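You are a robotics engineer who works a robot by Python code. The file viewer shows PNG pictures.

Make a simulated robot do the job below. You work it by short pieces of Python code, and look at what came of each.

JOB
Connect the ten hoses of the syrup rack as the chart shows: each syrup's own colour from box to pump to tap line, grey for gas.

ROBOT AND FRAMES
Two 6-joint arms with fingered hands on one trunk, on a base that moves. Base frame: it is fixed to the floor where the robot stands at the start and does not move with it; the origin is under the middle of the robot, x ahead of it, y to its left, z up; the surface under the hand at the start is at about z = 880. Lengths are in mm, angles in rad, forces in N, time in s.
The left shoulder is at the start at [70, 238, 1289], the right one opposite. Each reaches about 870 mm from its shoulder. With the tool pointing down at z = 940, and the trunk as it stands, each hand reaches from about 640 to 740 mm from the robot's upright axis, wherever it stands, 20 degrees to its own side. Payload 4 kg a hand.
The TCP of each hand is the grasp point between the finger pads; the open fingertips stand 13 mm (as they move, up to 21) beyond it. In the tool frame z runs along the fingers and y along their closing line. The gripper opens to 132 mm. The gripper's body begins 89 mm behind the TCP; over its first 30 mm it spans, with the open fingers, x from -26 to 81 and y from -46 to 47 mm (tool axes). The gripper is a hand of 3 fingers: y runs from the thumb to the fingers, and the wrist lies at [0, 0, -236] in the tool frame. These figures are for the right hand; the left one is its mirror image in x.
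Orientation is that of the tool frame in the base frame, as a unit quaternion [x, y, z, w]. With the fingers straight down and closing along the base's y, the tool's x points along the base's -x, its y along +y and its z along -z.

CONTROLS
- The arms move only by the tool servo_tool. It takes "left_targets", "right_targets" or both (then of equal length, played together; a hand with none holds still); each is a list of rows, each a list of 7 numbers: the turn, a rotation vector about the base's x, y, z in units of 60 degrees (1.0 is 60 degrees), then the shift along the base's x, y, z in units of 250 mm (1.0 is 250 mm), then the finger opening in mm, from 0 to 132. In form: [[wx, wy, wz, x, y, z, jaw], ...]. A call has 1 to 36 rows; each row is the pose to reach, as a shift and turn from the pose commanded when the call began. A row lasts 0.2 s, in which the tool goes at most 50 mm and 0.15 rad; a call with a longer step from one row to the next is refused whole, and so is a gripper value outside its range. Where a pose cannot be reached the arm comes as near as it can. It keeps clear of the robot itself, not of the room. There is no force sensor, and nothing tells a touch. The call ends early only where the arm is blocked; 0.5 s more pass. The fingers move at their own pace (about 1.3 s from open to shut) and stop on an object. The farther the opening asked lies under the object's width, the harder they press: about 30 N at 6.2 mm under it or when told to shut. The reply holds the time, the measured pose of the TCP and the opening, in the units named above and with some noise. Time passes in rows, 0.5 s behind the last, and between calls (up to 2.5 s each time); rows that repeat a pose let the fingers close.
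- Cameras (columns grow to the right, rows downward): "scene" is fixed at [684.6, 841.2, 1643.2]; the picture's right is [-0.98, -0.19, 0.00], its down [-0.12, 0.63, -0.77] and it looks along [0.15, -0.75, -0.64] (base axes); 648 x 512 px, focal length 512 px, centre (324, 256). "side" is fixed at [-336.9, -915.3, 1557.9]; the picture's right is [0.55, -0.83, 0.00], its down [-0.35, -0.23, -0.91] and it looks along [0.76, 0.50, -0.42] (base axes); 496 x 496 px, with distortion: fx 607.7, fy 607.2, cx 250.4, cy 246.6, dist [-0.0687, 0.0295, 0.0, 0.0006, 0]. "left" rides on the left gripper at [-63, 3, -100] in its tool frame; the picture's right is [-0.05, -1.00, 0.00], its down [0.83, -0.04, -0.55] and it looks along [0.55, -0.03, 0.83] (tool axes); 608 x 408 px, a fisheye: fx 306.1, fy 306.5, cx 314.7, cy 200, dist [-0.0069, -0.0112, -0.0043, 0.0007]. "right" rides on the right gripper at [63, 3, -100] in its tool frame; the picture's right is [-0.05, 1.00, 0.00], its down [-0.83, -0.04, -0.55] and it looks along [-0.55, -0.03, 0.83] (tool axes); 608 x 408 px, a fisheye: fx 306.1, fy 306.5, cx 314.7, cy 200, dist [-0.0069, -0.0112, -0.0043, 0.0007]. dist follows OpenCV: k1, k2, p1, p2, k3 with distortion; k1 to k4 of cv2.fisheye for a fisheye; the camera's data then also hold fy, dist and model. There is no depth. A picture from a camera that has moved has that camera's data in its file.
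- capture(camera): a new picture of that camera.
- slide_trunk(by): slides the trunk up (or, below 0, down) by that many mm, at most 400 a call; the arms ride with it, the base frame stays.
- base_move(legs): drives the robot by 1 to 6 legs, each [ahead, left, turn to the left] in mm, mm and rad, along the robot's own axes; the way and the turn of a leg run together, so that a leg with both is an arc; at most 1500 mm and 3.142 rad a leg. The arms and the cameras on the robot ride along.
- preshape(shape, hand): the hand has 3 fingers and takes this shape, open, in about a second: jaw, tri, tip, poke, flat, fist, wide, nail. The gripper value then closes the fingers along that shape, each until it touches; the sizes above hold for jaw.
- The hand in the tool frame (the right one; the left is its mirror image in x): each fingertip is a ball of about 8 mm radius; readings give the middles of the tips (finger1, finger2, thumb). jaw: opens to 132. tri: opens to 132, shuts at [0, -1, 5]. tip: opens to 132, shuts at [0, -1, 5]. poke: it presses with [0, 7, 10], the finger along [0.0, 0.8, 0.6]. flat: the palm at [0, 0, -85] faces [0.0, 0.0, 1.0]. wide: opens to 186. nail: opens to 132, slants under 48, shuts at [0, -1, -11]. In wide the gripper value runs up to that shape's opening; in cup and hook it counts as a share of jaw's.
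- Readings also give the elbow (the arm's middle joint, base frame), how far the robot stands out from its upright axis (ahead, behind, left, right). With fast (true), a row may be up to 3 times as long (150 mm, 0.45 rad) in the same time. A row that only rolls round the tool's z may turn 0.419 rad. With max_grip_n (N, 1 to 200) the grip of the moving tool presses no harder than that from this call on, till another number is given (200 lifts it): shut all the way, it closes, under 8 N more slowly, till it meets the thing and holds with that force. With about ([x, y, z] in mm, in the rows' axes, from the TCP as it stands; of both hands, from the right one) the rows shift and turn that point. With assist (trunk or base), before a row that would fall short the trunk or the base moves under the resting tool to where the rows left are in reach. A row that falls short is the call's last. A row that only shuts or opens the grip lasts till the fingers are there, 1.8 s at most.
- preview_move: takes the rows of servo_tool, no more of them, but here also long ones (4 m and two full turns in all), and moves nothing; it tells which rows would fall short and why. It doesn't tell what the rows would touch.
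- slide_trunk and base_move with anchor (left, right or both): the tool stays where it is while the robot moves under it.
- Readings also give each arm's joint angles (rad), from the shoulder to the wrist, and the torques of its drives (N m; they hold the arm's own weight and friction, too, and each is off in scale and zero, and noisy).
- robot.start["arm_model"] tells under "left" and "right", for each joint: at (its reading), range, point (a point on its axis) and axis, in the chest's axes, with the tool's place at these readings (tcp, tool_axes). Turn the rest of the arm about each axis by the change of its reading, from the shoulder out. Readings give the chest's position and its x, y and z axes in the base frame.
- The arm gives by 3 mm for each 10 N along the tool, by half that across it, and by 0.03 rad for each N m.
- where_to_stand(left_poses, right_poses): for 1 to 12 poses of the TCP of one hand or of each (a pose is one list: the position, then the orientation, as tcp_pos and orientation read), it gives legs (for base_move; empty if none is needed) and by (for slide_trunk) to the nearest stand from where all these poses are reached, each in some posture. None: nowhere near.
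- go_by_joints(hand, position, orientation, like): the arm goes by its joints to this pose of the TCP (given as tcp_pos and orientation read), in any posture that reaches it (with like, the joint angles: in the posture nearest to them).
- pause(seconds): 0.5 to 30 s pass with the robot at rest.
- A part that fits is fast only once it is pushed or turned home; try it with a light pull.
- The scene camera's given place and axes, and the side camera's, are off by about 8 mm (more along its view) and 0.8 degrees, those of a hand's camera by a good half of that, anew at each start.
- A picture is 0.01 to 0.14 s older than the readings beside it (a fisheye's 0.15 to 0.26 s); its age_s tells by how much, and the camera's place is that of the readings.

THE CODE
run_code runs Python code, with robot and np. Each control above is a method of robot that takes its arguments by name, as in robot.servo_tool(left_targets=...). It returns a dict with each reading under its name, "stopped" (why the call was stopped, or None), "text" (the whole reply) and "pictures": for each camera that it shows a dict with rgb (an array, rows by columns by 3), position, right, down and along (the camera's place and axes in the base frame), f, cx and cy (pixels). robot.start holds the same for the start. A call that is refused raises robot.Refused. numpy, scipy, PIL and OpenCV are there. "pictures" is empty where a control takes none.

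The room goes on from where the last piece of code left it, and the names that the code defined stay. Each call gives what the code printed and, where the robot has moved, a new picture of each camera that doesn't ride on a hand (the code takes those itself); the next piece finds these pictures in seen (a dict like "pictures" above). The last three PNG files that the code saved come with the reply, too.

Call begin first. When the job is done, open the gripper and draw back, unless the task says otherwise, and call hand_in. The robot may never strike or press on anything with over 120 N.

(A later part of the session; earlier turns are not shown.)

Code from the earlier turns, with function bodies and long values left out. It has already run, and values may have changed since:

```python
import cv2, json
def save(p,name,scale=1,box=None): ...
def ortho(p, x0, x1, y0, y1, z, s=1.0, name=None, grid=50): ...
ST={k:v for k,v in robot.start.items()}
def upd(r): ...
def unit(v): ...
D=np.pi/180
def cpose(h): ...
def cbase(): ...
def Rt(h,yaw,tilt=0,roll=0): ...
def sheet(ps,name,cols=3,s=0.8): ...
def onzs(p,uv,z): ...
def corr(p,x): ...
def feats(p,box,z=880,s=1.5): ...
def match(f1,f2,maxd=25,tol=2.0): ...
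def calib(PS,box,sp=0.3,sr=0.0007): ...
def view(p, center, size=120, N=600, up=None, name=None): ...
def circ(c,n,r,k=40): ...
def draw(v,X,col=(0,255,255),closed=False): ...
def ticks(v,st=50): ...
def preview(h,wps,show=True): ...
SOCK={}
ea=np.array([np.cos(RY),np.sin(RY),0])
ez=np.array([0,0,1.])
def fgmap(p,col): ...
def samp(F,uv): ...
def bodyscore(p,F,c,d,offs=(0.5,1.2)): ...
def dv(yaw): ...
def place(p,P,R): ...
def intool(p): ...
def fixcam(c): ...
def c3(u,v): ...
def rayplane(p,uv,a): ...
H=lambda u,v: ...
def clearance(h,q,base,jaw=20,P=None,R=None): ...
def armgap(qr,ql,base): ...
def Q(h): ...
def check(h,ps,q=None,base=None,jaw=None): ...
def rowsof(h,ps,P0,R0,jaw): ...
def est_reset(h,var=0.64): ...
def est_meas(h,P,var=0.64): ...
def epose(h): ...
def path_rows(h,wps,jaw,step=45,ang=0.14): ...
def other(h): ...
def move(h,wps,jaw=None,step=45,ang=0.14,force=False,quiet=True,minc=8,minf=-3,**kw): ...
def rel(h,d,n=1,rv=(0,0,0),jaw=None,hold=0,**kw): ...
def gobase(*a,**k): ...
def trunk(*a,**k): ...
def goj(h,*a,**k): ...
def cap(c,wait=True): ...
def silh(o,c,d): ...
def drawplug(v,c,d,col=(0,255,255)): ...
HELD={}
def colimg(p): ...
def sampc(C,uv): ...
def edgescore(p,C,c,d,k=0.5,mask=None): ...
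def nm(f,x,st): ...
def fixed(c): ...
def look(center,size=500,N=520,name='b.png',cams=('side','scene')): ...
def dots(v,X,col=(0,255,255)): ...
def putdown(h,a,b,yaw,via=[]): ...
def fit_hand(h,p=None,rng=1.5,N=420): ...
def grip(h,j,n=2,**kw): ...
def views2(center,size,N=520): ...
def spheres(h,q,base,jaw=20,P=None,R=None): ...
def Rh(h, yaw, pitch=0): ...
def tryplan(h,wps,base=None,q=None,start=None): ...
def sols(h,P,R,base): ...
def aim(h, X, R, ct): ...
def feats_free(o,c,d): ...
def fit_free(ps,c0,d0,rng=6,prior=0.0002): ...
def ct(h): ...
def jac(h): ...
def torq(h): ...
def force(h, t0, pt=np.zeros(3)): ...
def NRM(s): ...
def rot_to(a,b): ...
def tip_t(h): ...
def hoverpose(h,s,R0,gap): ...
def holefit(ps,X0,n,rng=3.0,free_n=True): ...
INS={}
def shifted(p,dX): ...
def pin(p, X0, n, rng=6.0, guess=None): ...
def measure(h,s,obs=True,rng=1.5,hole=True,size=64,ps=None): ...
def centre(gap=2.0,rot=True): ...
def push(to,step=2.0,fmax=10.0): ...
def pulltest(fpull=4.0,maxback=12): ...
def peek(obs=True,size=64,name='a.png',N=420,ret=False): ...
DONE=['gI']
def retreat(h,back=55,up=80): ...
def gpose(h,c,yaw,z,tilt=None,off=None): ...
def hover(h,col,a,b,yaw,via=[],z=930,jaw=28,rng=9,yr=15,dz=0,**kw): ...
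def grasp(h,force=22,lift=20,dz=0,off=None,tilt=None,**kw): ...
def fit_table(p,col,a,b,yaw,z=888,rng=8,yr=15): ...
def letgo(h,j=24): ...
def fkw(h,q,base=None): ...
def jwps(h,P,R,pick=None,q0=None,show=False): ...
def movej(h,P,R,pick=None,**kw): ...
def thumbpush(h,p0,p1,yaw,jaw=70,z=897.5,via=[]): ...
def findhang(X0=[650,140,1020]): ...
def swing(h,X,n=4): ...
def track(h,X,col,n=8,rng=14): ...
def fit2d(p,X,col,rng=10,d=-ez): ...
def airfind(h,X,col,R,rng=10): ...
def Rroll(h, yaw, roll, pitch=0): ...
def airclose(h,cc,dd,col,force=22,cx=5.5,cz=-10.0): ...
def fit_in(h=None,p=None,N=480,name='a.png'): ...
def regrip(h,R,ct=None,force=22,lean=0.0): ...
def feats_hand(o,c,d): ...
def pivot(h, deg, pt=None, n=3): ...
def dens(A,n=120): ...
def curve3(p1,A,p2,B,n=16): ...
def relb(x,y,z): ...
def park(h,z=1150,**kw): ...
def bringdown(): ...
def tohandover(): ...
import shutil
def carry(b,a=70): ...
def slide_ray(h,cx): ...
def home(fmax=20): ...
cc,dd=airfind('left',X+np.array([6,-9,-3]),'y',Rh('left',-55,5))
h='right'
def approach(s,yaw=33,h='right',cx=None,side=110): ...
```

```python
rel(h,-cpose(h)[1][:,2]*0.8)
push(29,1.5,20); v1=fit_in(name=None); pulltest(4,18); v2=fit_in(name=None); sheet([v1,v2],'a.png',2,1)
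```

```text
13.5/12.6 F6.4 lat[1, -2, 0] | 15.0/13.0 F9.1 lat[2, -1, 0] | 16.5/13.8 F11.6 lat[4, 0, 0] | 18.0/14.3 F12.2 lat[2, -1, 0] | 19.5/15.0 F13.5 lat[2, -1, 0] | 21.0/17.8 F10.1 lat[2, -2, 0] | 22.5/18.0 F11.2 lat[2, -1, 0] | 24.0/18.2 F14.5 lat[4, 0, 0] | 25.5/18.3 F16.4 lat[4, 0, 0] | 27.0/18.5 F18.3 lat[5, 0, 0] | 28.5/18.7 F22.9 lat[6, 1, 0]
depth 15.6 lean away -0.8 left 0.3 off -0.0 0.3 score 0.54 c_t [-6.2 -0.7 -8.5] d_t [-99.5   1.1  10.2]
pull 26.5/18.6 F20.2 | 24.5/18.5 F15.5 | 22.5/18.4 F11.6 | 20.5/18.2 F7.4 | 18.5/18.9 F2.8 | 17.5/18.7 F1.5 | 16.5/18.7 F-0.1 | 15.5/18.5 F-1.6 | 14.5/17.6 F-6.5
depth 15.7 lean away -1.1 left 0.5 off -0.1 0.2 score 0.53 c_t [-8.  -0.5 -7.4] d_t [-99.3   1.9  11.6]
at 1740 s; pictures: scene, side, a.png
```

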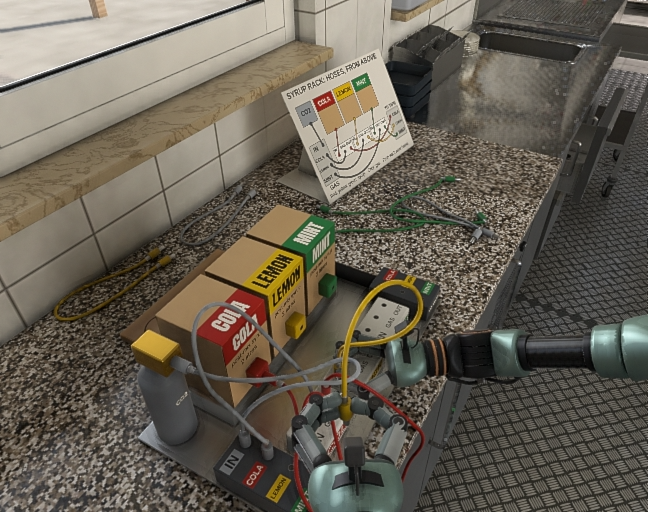

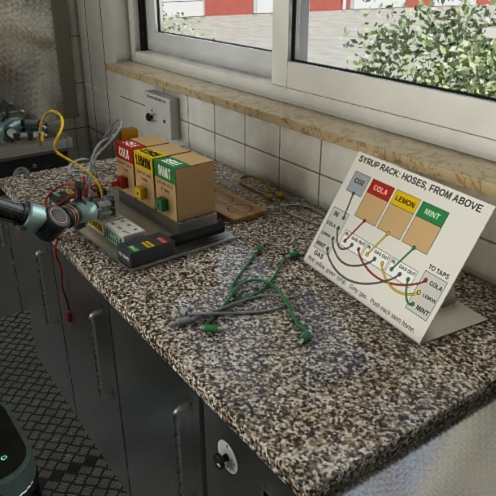

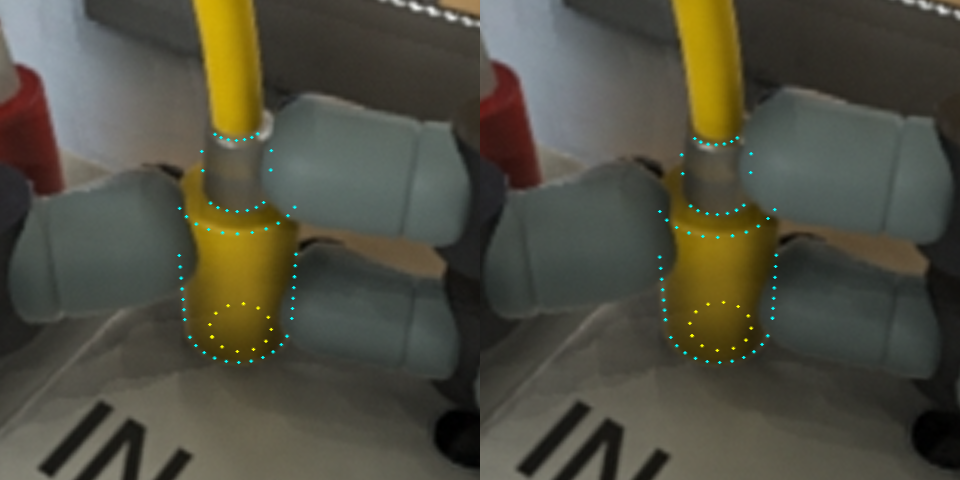

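```python
letgo(h,22); DONE.append('lI'); HELD.pop(h)
retreat(h,back=60,up=5)
P,R=epose(h); move(h,[(P+np.array([-20,-110,15]),Rh(h,38,10))],step=20)
pr=cap(h); va=view(pr,np.array([620,570,960.]),160,480,up=ez)
h='left'
gobase(90,380,0,anchor='left')
move(h,[((600,580,1180),Rroll(h,-50,-60,10))],step=30,ang=0.1); v1=views2((620,530,1100),460,480)
move(h,[((670,565,1190),Rroll(h,-35,-115,35))],step=30,ang=0.1); v2=views2((620,530,1100),460,480)
sheet(v1+v2,'a.png',2,1); sheet([va],'b.png',1,1)
```

```text
base [ 88.7 380.5] 0.006 1489
at 1761 s; pictures: scene, side, a.png, b.png
```

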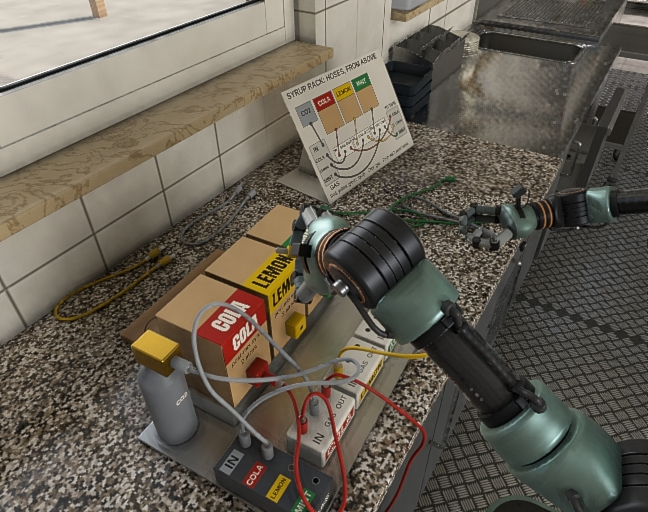

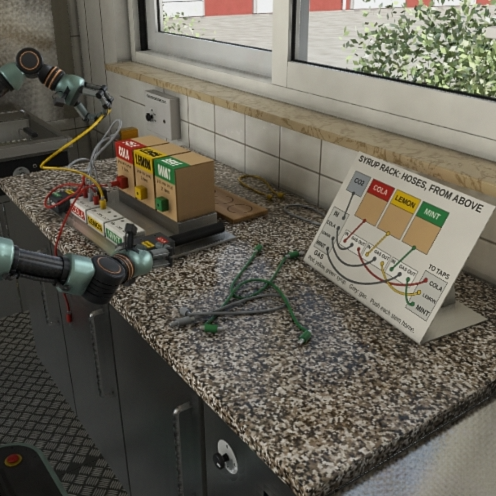

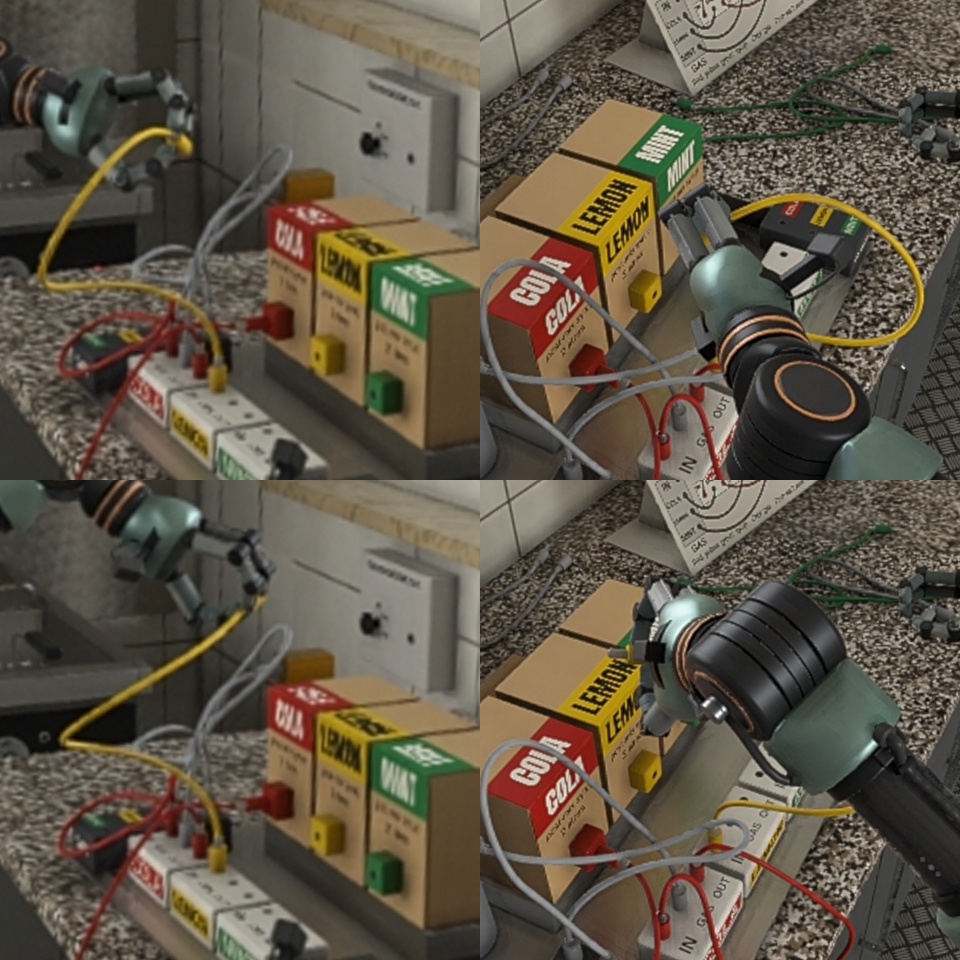

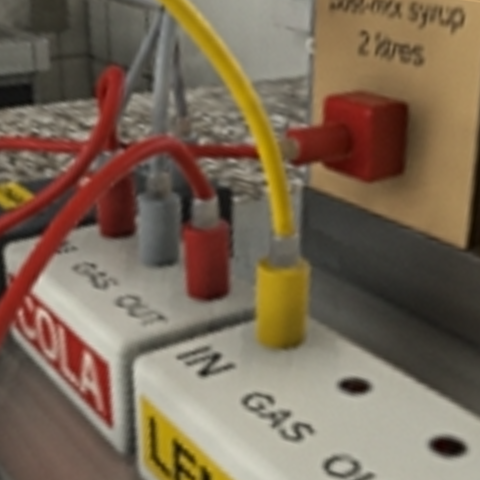

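```python
gobase(120,285,0,anchor='left')
move(h,[((690,540,1165),Rt(h,0,38)),((690,525,1115),Rt(h,0,16))],step=25,ang=0.1)
v=fit_hand(h); slide_ray(h,7.2)
PH,RH=hoverpose(h,'bL',Rt(h,2,2),12); print(PH,RH[:,2]*100)
move(h,[((672,512,1060),Rt(h,2,8)),(PH+[0,0,35],RH)],step=15,ang=0.08); move(h,[(PH,RH)],step=10)
move('right',[((600,300,1040),Rh('right',66,10))],step=30)
v=fit_hand(h); measure(h,'bL',obs=False); pr=cap('right')
sheet([cv2.resize(v['rgb'],(480,480)),view(pr,SOCK['bL']-20*ea,140,480,up=ez),view(fixed('scene'),SOCK['bL']+[-80,0,40],460,480,up=ez)],'b.png',3,0.9)
```

```text
base [123.3 284.4] -0.008 1490
left held c [ 6.8 -1.1 -9.1] yaw -2.4 pitch 3.0 shift [-0.6  0.  -0.5  1. ] score 0.5 y [9.8, 11.6, -13.0]
c_t [ 7.2 -1.2 -8.6]
[663.8 508.3 959.8] [  5.2  -0.  -99.9]
left held c [ 7.  -1.1 -8.6] yaw -2.4 pitch 3.1 shift [-0.2 -0.   0.1 -0.1] score 0.53 y [9.8, 11.6, -13.0]
pins [([0.2, 0.1, 0.2], np.float64(1.02))]
tip-hole [-11.5   0.8   0.5] axis err deg [ 0. -0. -0.] c_t [ 7.  -1.1 -8.6] d_t [99.8 -4.2  5.4]
at 1777 s; pictures: scene, side, a.png, b.png
```

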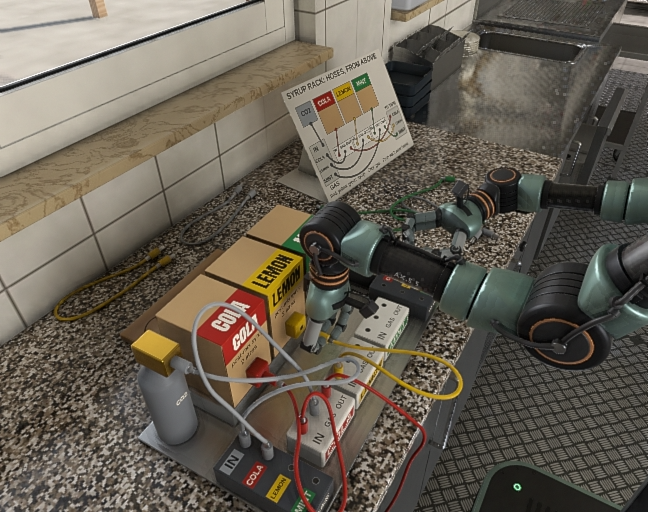

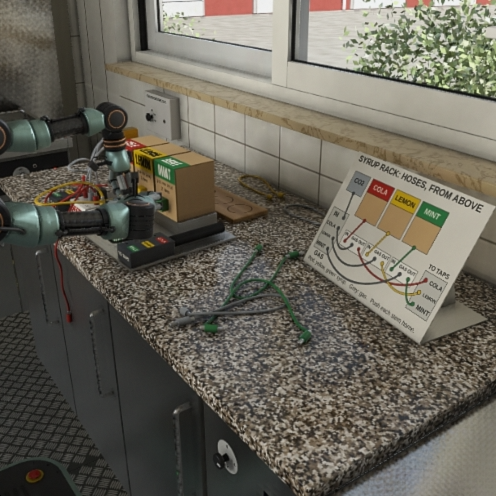

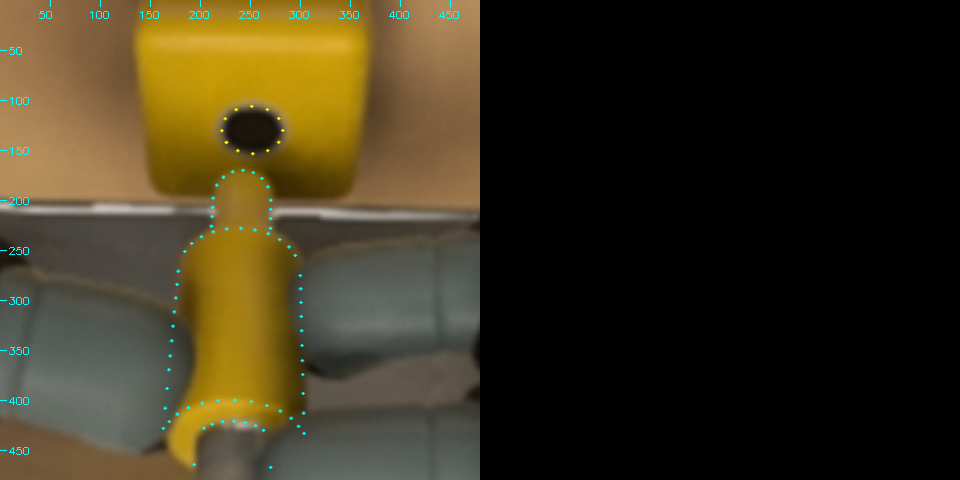

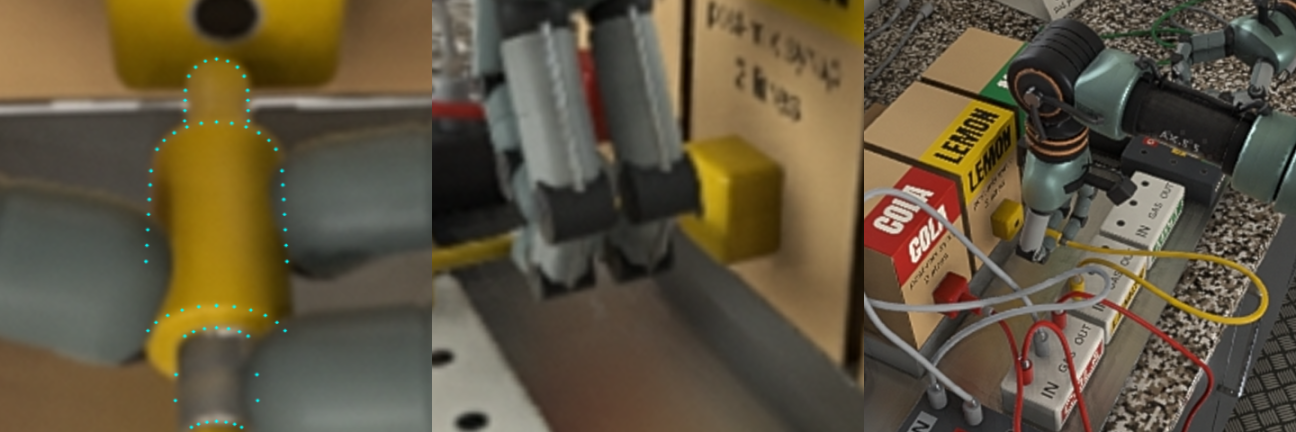

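```python
slide_ray(h,7.5); measure(h,'bL',obs=False)
centre(3)
push(12,1.5,7)
fit_in(lo=3);
print(cpose(h)[0],clearance(h,Q(h),cbase(),0,*cpose(h)))
```

```text
c_t [ 7.5 -1.2 -7.9]
pins [([0.2, 0.1, 0.2], np.float64(1.01))]
tip-hole [-10.9   0.9  -0.2] axis err deg [ 0. -0. -0.] c_t [ 7.5 -1.2 -7.9] d_t [99.8 -4.2  5.4]
-1.5/-1.1 F-0.9 lat[0, 0, 2] | 0.0/0.8 F-0.2 lat[0, 0, 1] | 1.5/0.6 F0.1 lat[0, 0, 0] | 3.0/1.1 F0.8 lat[0, 0, 0] | 4.5/3.7 F0.4 lat[0, 1, 1] | 6.0/4.3 F2.1 lat[0, 0, 0] | 7.5/4.9 F3.6 lat[0, 0, 0] | 9.0/5.4 F4.1 lat[0, 0, 1] | 10.5/9.3 F3.1 lat[0, 0, 1] | 12.0/9.4 F4.1 lat[0, 0, -1]
depth 10.1 lean away 1.8 left -0.1 off -0.3 -0.3 score 0.51 c_t [ 7.6 -0.8 -7.4] d_t [99.9 -4.1  2.4]
[685.1 509.3 961.1] [(23.1, 'boxes', 'hand'), (2.6, 'spouts', 'finger')]
at 1787 s; pictures: scene, side, a.png
```

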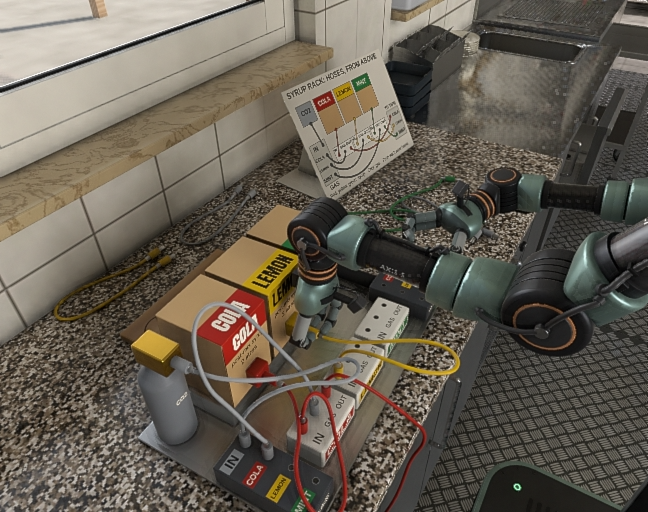

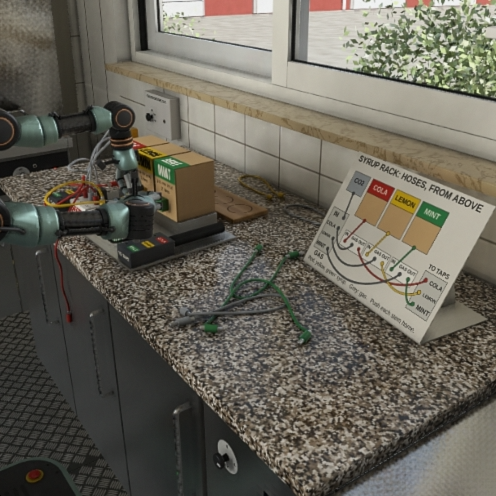

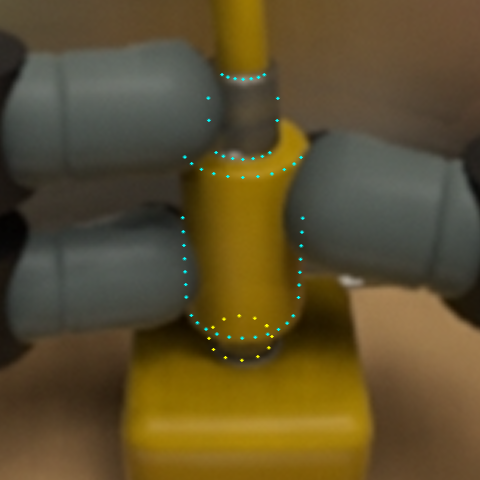

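```python
rel(h,NRM('bL')*1.5)
regrip(h,Rt(h,1.75,3),ct=(9.5,-0.7,-10.0)); shutil.copy('a.png','b.png')
INS['d0']=INS['depth']=9.5; INS['m0']=cpose(h)[0]
push(15.5,1.5,12); rel(h,[0,0,1.0]); push(29,1.5,21); v1=fit_in(name=None); sheet([v1],'a.png',1,1)
print(cpose(h)[0],clearance(h,Q(h),cbase(),0,*cpose(h)))
```

```text
depth 9.5 lean away 0.3 left 0.8 off -0.4 -0.2 score 0.57 c_t [ 7.  -0.4 -8.1] d_t [99.7 -5.7  4.8]
depth 7.6 lean away -1.9 left 1.3 off -0.2 0.0 score 0.58 c_t [  7.4  -0.7 -11.8] d_t [99.6 -2.2  8.2]
depth 9.5 lean away -0.2 left 0.7 off -0.2 -0.4 score 0.59 c_t [  9.3  -1.3 -11. ] d_t [99.9 -1.   5.4]
11.0/9.7 F3.2 lat[0, -1, -1] | 12.5/10.3 F5.5 lat[0, -1, -1] | 14.0/9.6 F6.7 lat[0, 0, -1] | 15.5/11.7 F9.9 lat[0, 0, -1]
17.0/11.9 F11.1 lat[0, -1, -2] | 18.5/12.1 F12.6 lat[0, -1, -1] | 20.0/12.4 F14.7 lat[0, -2, -2] | 21.5/12.6 F16.0 lat[0, -2, -2] | 23.0/17.3 F13.8 lat[0, -2, -1] | 24.5/17.4 F15.3 lat[0, -2, -1] | 26.0/17.5 F17.8 lat[0, -1, -2] | 27.5/17.7 F19.7 lat[0, -2, -2] | 29.0/17.2 F22.7 lat[0, -1, -3]
depth 16.2 lean away 0.0 left 0.1 off -0.3 -0.8 score 0.52 c_t [  7.7  -1.3 -11.6] d_t [99.9 -0.   4.3]
[691.1 509.1 957. ] [(14.2, 'boxes', 'hand'), (-5.3, 'spouts', 'finger')]
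at 1802 s; pictures: scene, side, b.png, a.png
```

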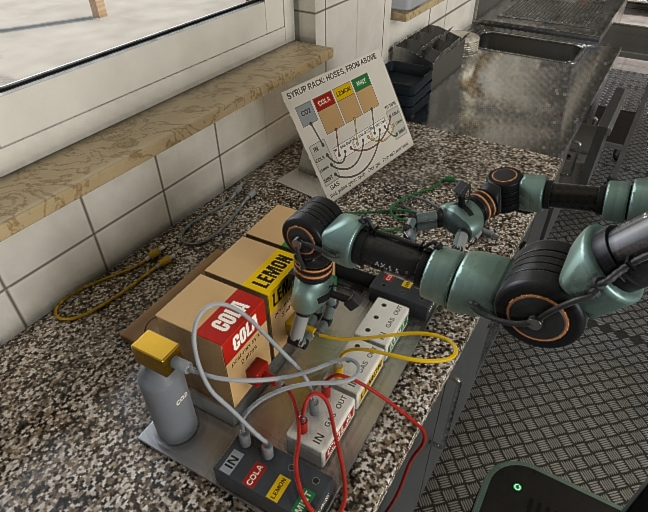

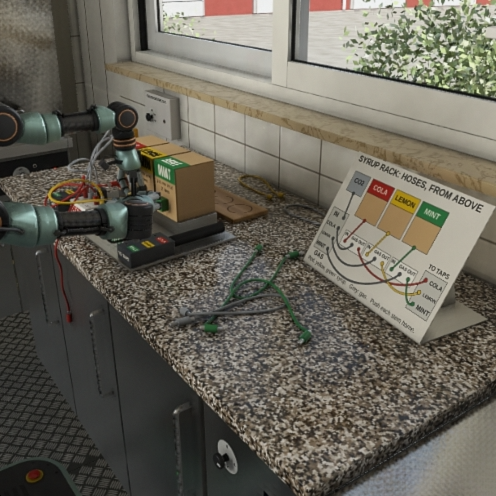

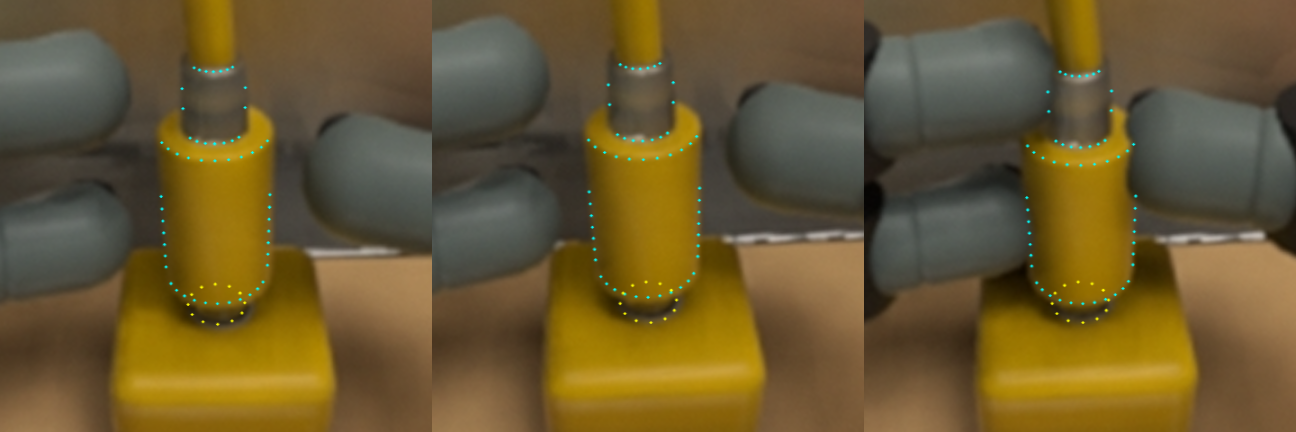

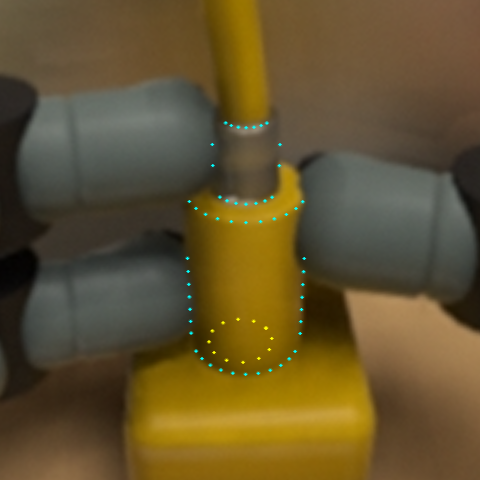

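```python
pulltest(4,18)
letgo(h); DONE.append('bL'); HELD.pop(h)
est_reset(h); P,R=epose(h)
move(h,[(P+[-3,0,25],None),(P+[-6,0,90],Rt(h,2,6)),((700,510,1130),Rt(h,2,18)),((720,540,1210),Rt(h,5,35))],step=15,minf=-9)
pr=cap('right'); ps=fixed('scene')
sheet([view(pr,SOCK['bL']-15*ea,80,480,up=ez),view(pr,np.array([580,520,980.]),340,480,up=ez),view(ps,np.array([580,540,980.]),400,480,up=ez)],'a.png',3,0.95)
```

```text
pull 27.0/17.1 F19.1 | 25.0/17.0 F16.8 | 23.0/17.0 F14.4 | 21.0/16.8 F9.8 | 19.0/16.4 F5.5 | 17.0/16.2 F0.6 | 16.0/16.1 F-1.0 | 15.0/16.2 F-3.6 | 14.0/16.0 F-7.0
at 1814 s; pictures: scene, side, a.png
```

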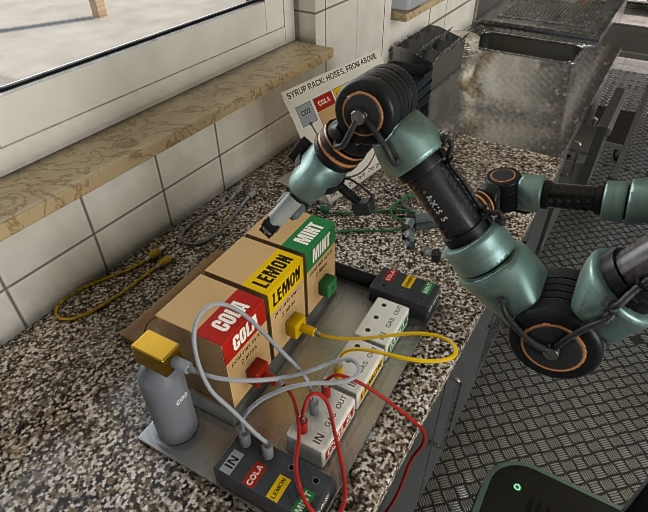

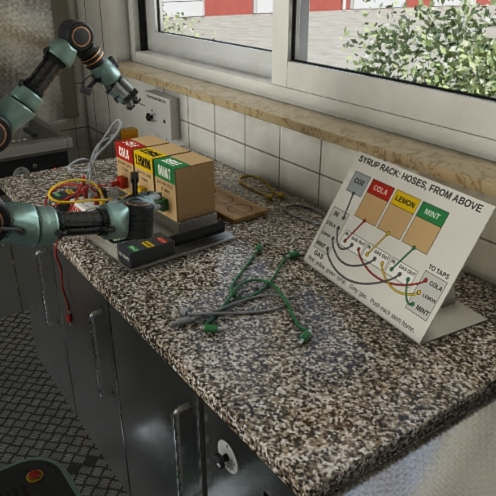

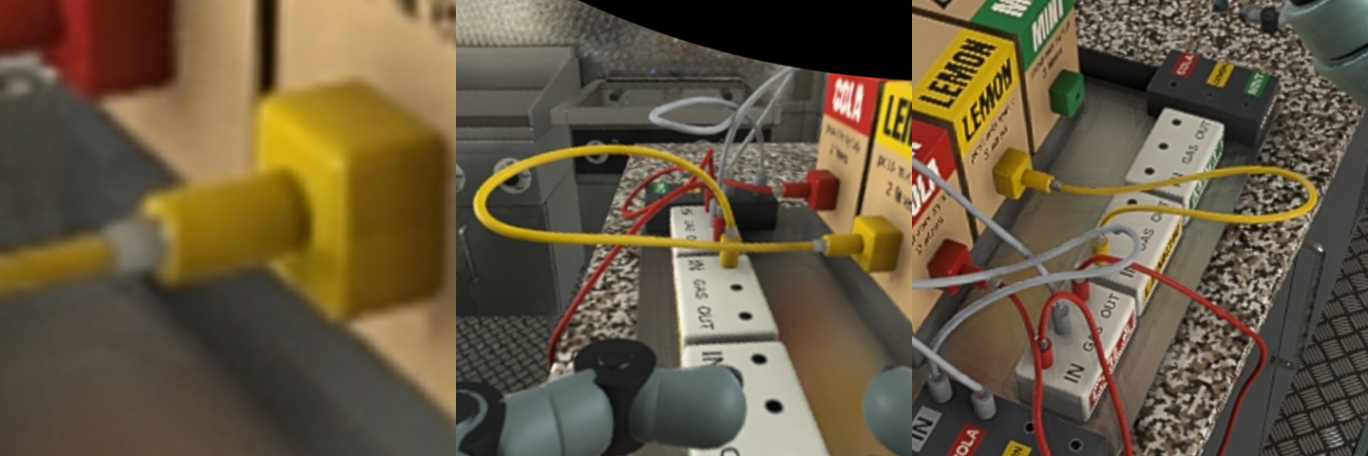

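```python
move('right',[((520,230,1060),Rh('right',50,12))],step=30,jaw=0)
gobase(100,350,0,anchor='left')
movej('left',np.array([560,480,1240.]),Rh('left',-45,15),pick=lambda q:q[5]<0)
move('right',[((520,260,960),Rh('right',38,12))],step=30)
gobase(40,660,0,anchor='right')
h='right'; R=Rh(h,35,8)
move(h,[((525,400,945),R),((535,480,945),R)],step=15)
sheet(views2((560,520,1000),400,480)+[cv2.resize(cap(h)['rgb'],(715,480))[:,100:580]],'a.png',3,0.9); print(cpose('left')[0])
```

```text
base [104.2 332.8] 0.003 1489
base [ 38.6 665.5] 0.001 1489
[ 495.6  810.5 1241.6]
at 1838 s; pictures: scene, side, a.png
```

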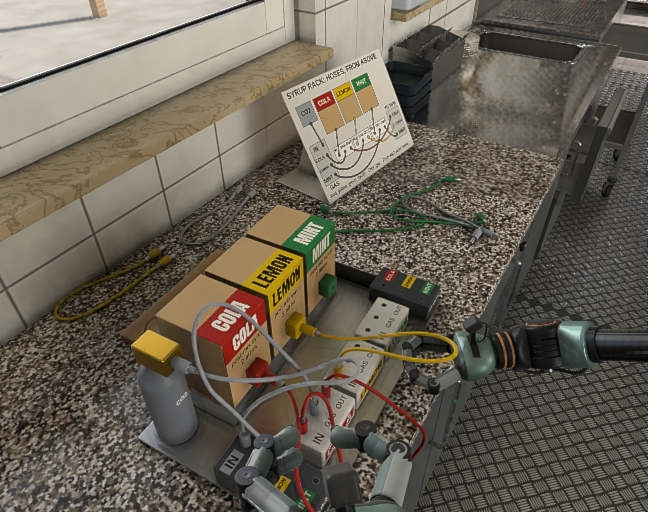

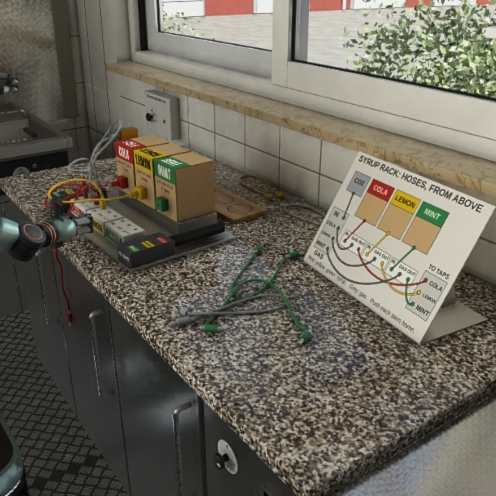

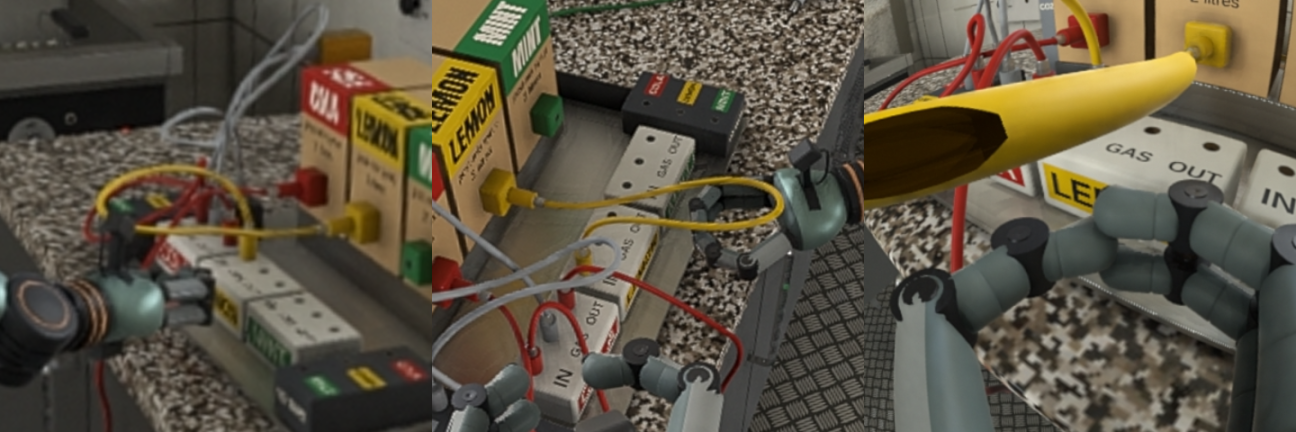

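```python
move(h,[((548,485,1010),R),((585,500,1075),R)],step=12); v1=views2((620,530,1060),400,420)
move(h,[((630,525,1115),R),((680,555,1120),R)],step=12); upd(robot.pause(seconds=1.5)); v2=views2((620,530,1060),400,420)
move(h,[((600,480,1110),R),((540,420,1090),Rh(h,40,10))],step=15); upd(robot.pause(seconds=2)); v3=views2((620,530,1060),400,420)
sheet([v1[0],v2[0],v3[0],v1[1],v2[1],v3[1]],'a.png',3,1); save(cap(h),'b.png',1.2)
```

```text
at 1852 s; pictures: scene, side, a.png, b.png
```

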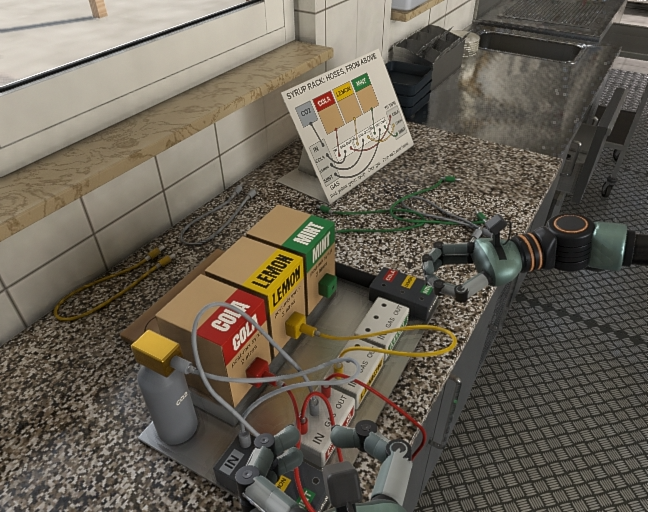

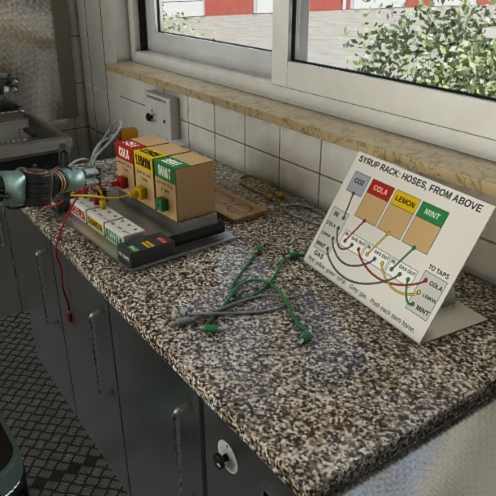

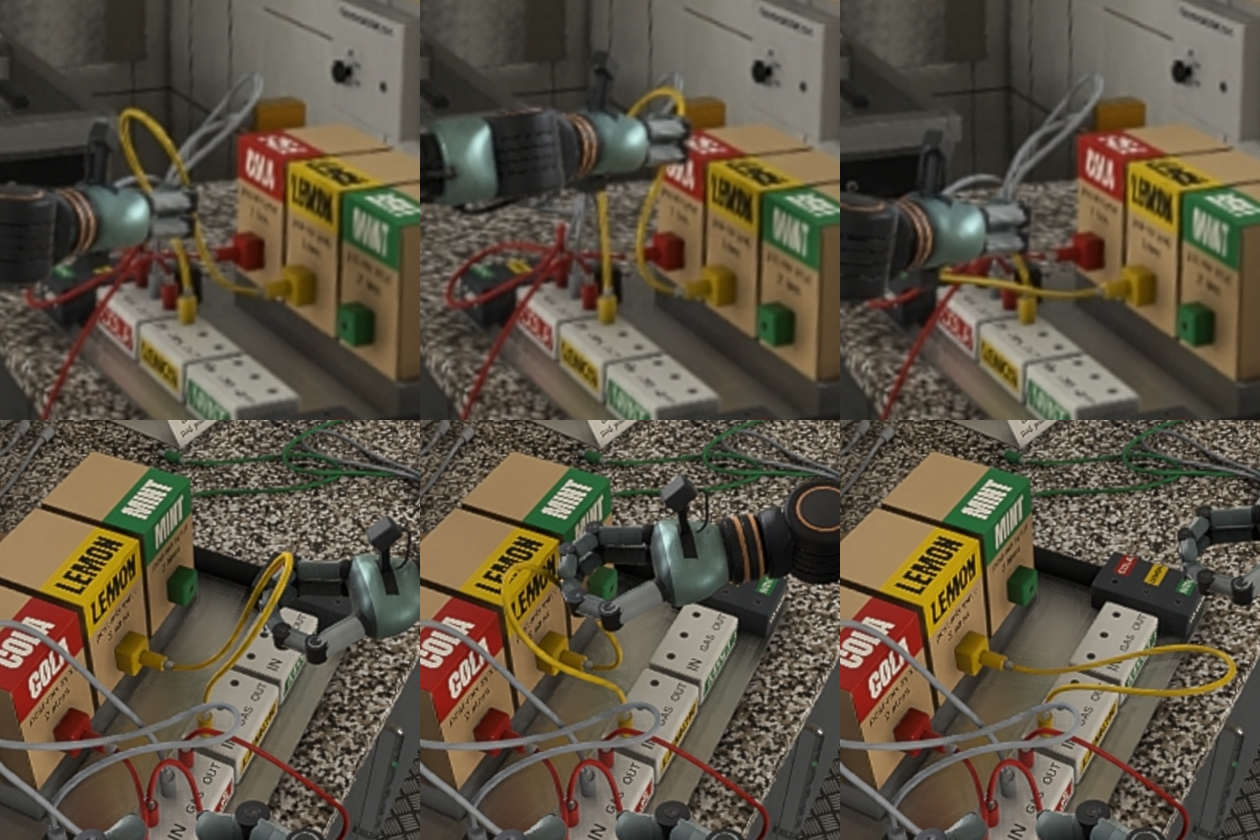

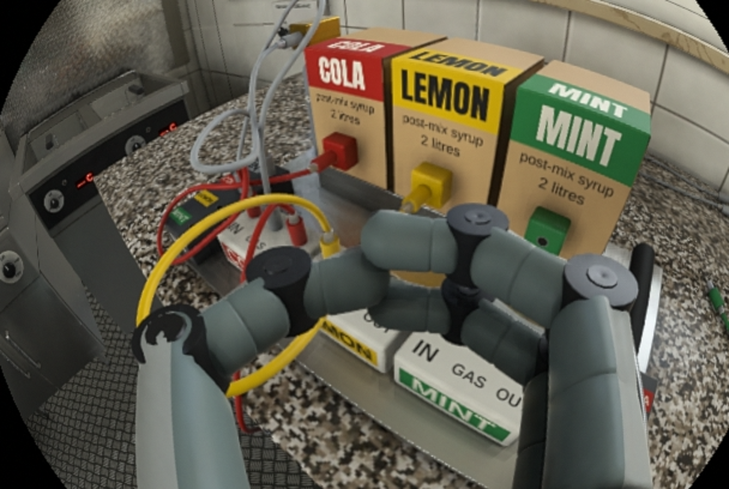

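```python
move(h,[((500,400,1120),Rh(h,42,12))],step=30)
park('right'); park('left',z=1180)
gobase(60,200,0)
movej('right',np.array([560,-50,1040.]),Rt('right',-5,8),pick=lambda q:q[5]<0,jaw=100)
p=cap('right'); ortho(p,470,900,-300,160,888,2.2,'a.png',grid=20); save(p,'b.png',1.5)
```

```text
base [ 55.8 198.3] -0.008 1489
at 1867 s; pictures: scene, side, a.png, b.png
```

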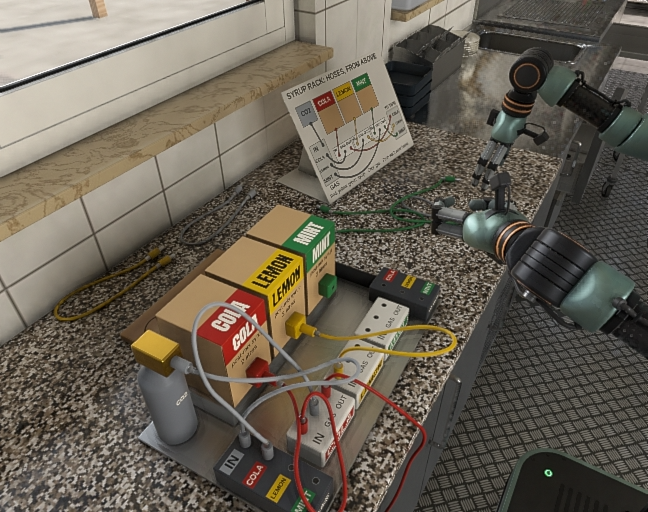

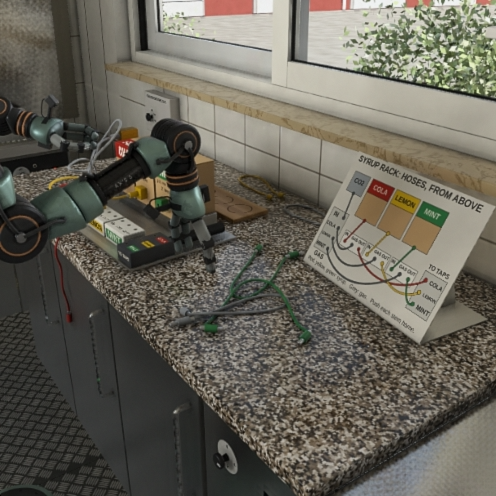

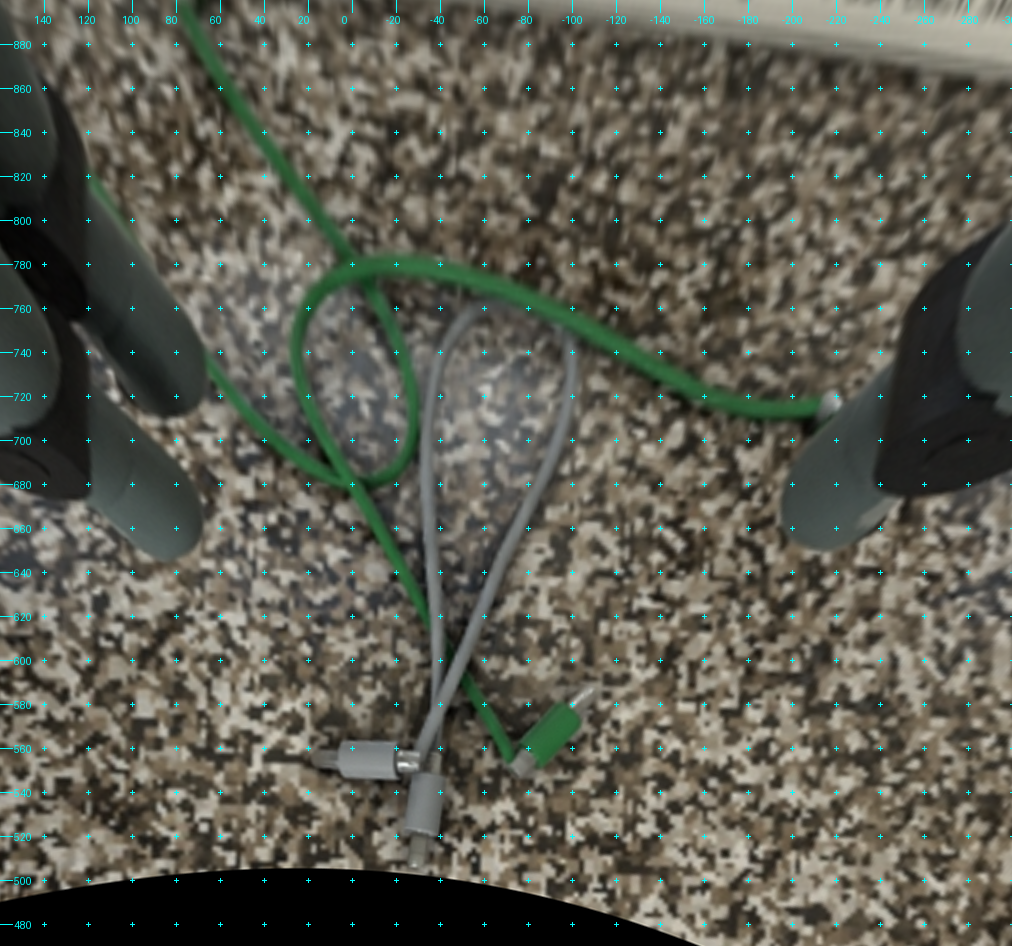

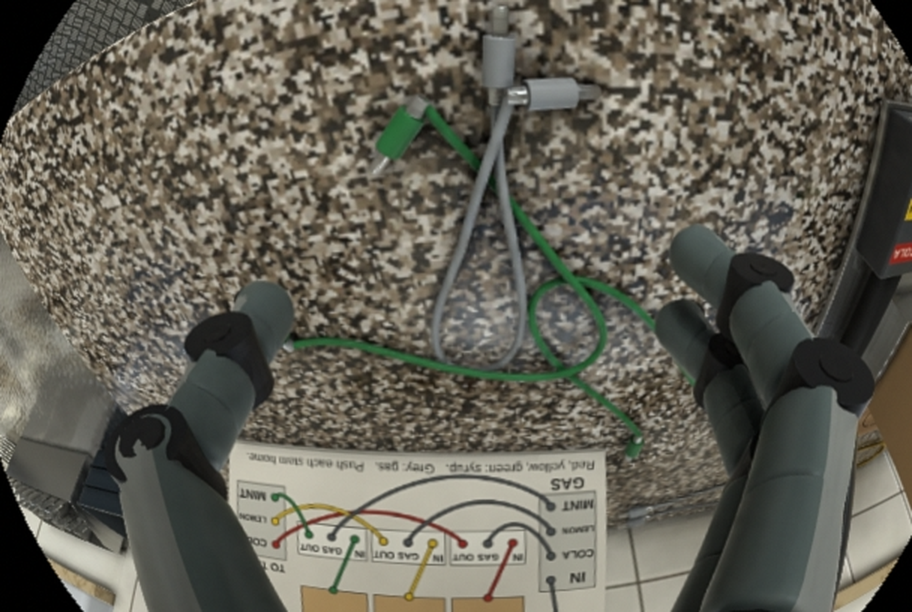

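```python
gobase(70,380,0,anchor='right')
W=[((550,-30,1010),Rt(h,-90,2)),((530,-30,990),Rt(h,-170,0)),((500,-30,965),Rt(h,-245,0))]
thumbpush(h,(528,-10),(534,-62),-250,via=W)
move(h,[((555,-20,975),Rt(h,-268,3))],jaw=70)
p=cap(h); ortho(p,480,640,-110,70,888,4,'a.png',grid=20); print(np.round(Q(h),2),cpose('left')[0])
```

```text
base [ 73.3 380.6] 0.002 1489
Fz [ 0.5 -0.  -0.7] 895.9999999999999
Traceback (most recent call last):
  File "code202", line 4, in <module>
    move(h,[((555,-20,975),Rt(h,-268,3))],jaw=70)
    ~~~~^^^^^^^^^^^^^^^^^^^^^^^^^^^^^^^^^^^^^^^^^
  File "code28", line 24, in move
    if mm<0.0: raise Exception(f'path out of reach: margin {mm} at {j}/{len(ps)} q {np.round(q,2).tolist()}')
               ^^^^^^^^^^^^^^^^^^^^^^^^^^^^^^^^^^^^^^^^^^^^^^^^^^^^^^^^^^^^^^^^^^^^^^^^^^^^^^^^^^^^^^^^^^^^^^
Exception: path out of reach: margin -0.030733039507031545 at 0.08746435278029319/3 q [0.23, 0.45, 0.0, 1.39, 0.49, -1.65, 3.03]
at 1887 s; pictures: scene, side
```

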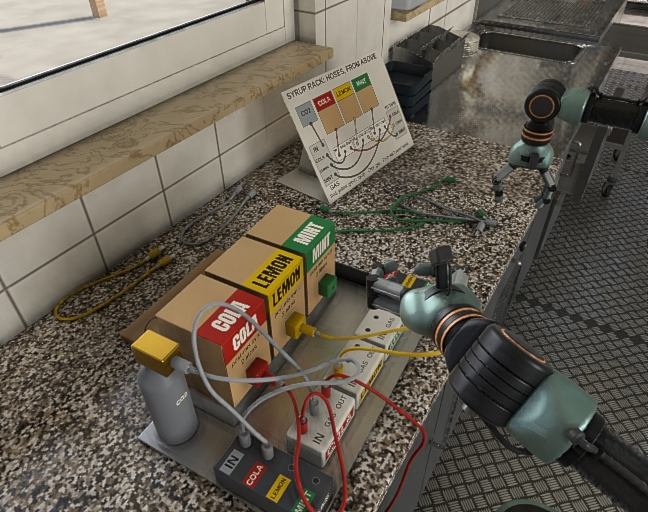

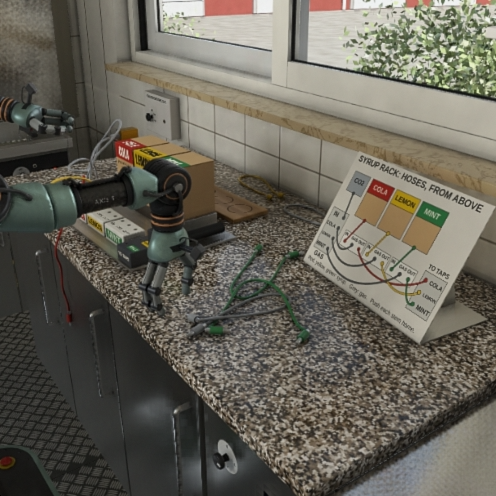

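```python
move(h,[((555,-40,975),Rt(h,-250,3))],jaw=70)
p=cap(h); ortho(p,480,640,-130,50,888,4,'a.png',grid=20); print(np.round(Q(h),2),cpose('left')[0])
```

```text
[ 0.2  0.5  0.   1.4  0.5 -1.6  2.7] [ 540.3  512.5 1180.6]
at 1889 s; pictures: scene, side, a.png
```

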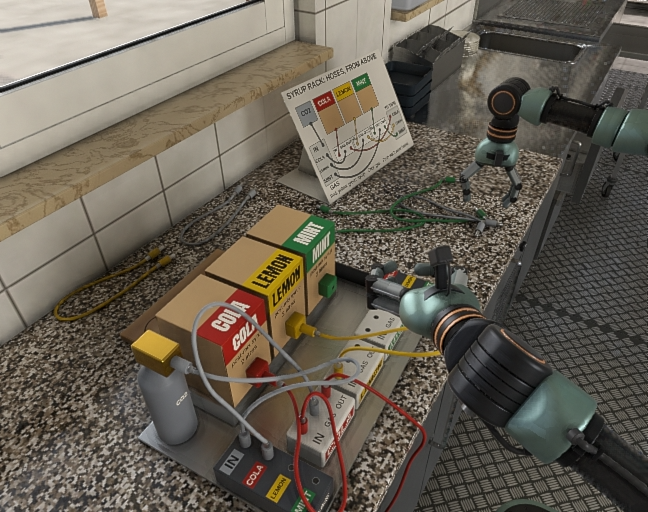

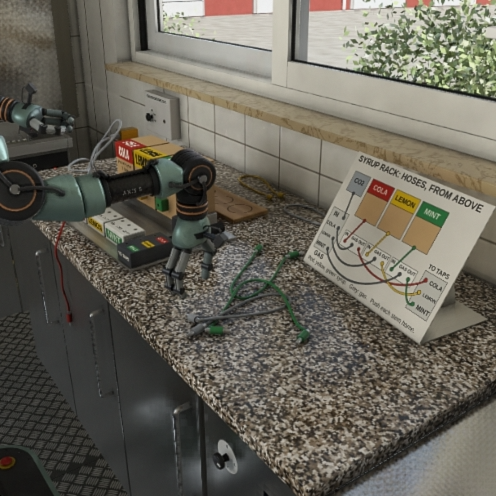

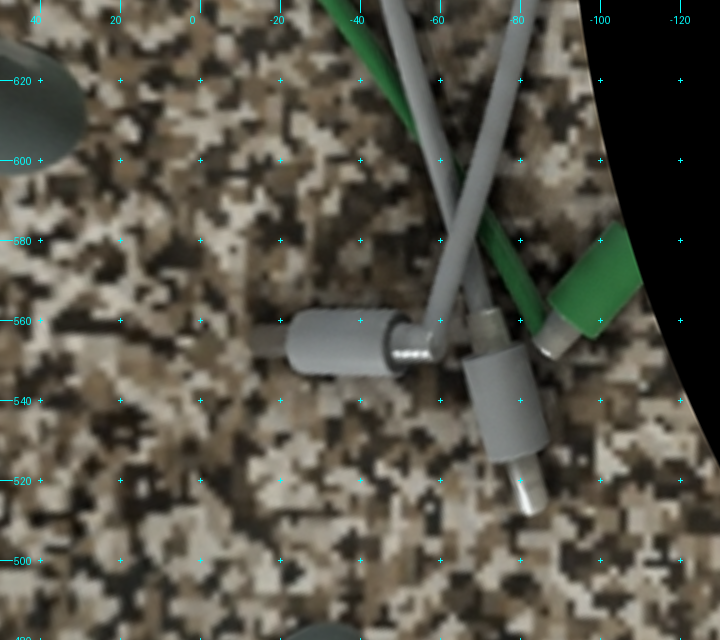

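```python
gobase(70,330,-0.28,anchor='right')
def multiview(h,c,yaw,tilt=3,z=925):
    ps=[]; d=dv(yaw); s=np.cross(ez,d); R=Rt(h,yaw,tilt)
    for off,dz in((-22*d+28*s,0),(-22*d-28*s,0),(40*d,5),(-7*d,-5)):
        P=np.array([c[0],c[1],z+dz])+off; move(h,[(P,R)],jaw=80,step=25); ps.append(cap(h))
    return ps
PS3=multiview(h,(554.5,-36),-272)
best=None
for t in(0,14):
    c,d,vs=fit_free(PS3,np.array([554.5,-37,888+t*0.22]),unit(dv(88)*np.cos(t*D)-ez*np.sin(t*D)),rng=3,prior=0.00003); print(np.arcsin(d[2])/D,np.arctan2(d[1],d[0])/D)
sheet(vs,'a.png',4,1)
```

```text
base [ 70.1 325. ] -0.273 1490
free plug [556.  -36.4 892.3] [0.001, 1.0, 0.021] 0.33
1.1855858246673143 89.94613668841225
free plug [555.8 -38.4 890.7] [-0.004, 0.977, -0.215] 0.39
-12.429839576013487 90.22831639986683
at 1899 s; pictures: scene, side, a.png
```

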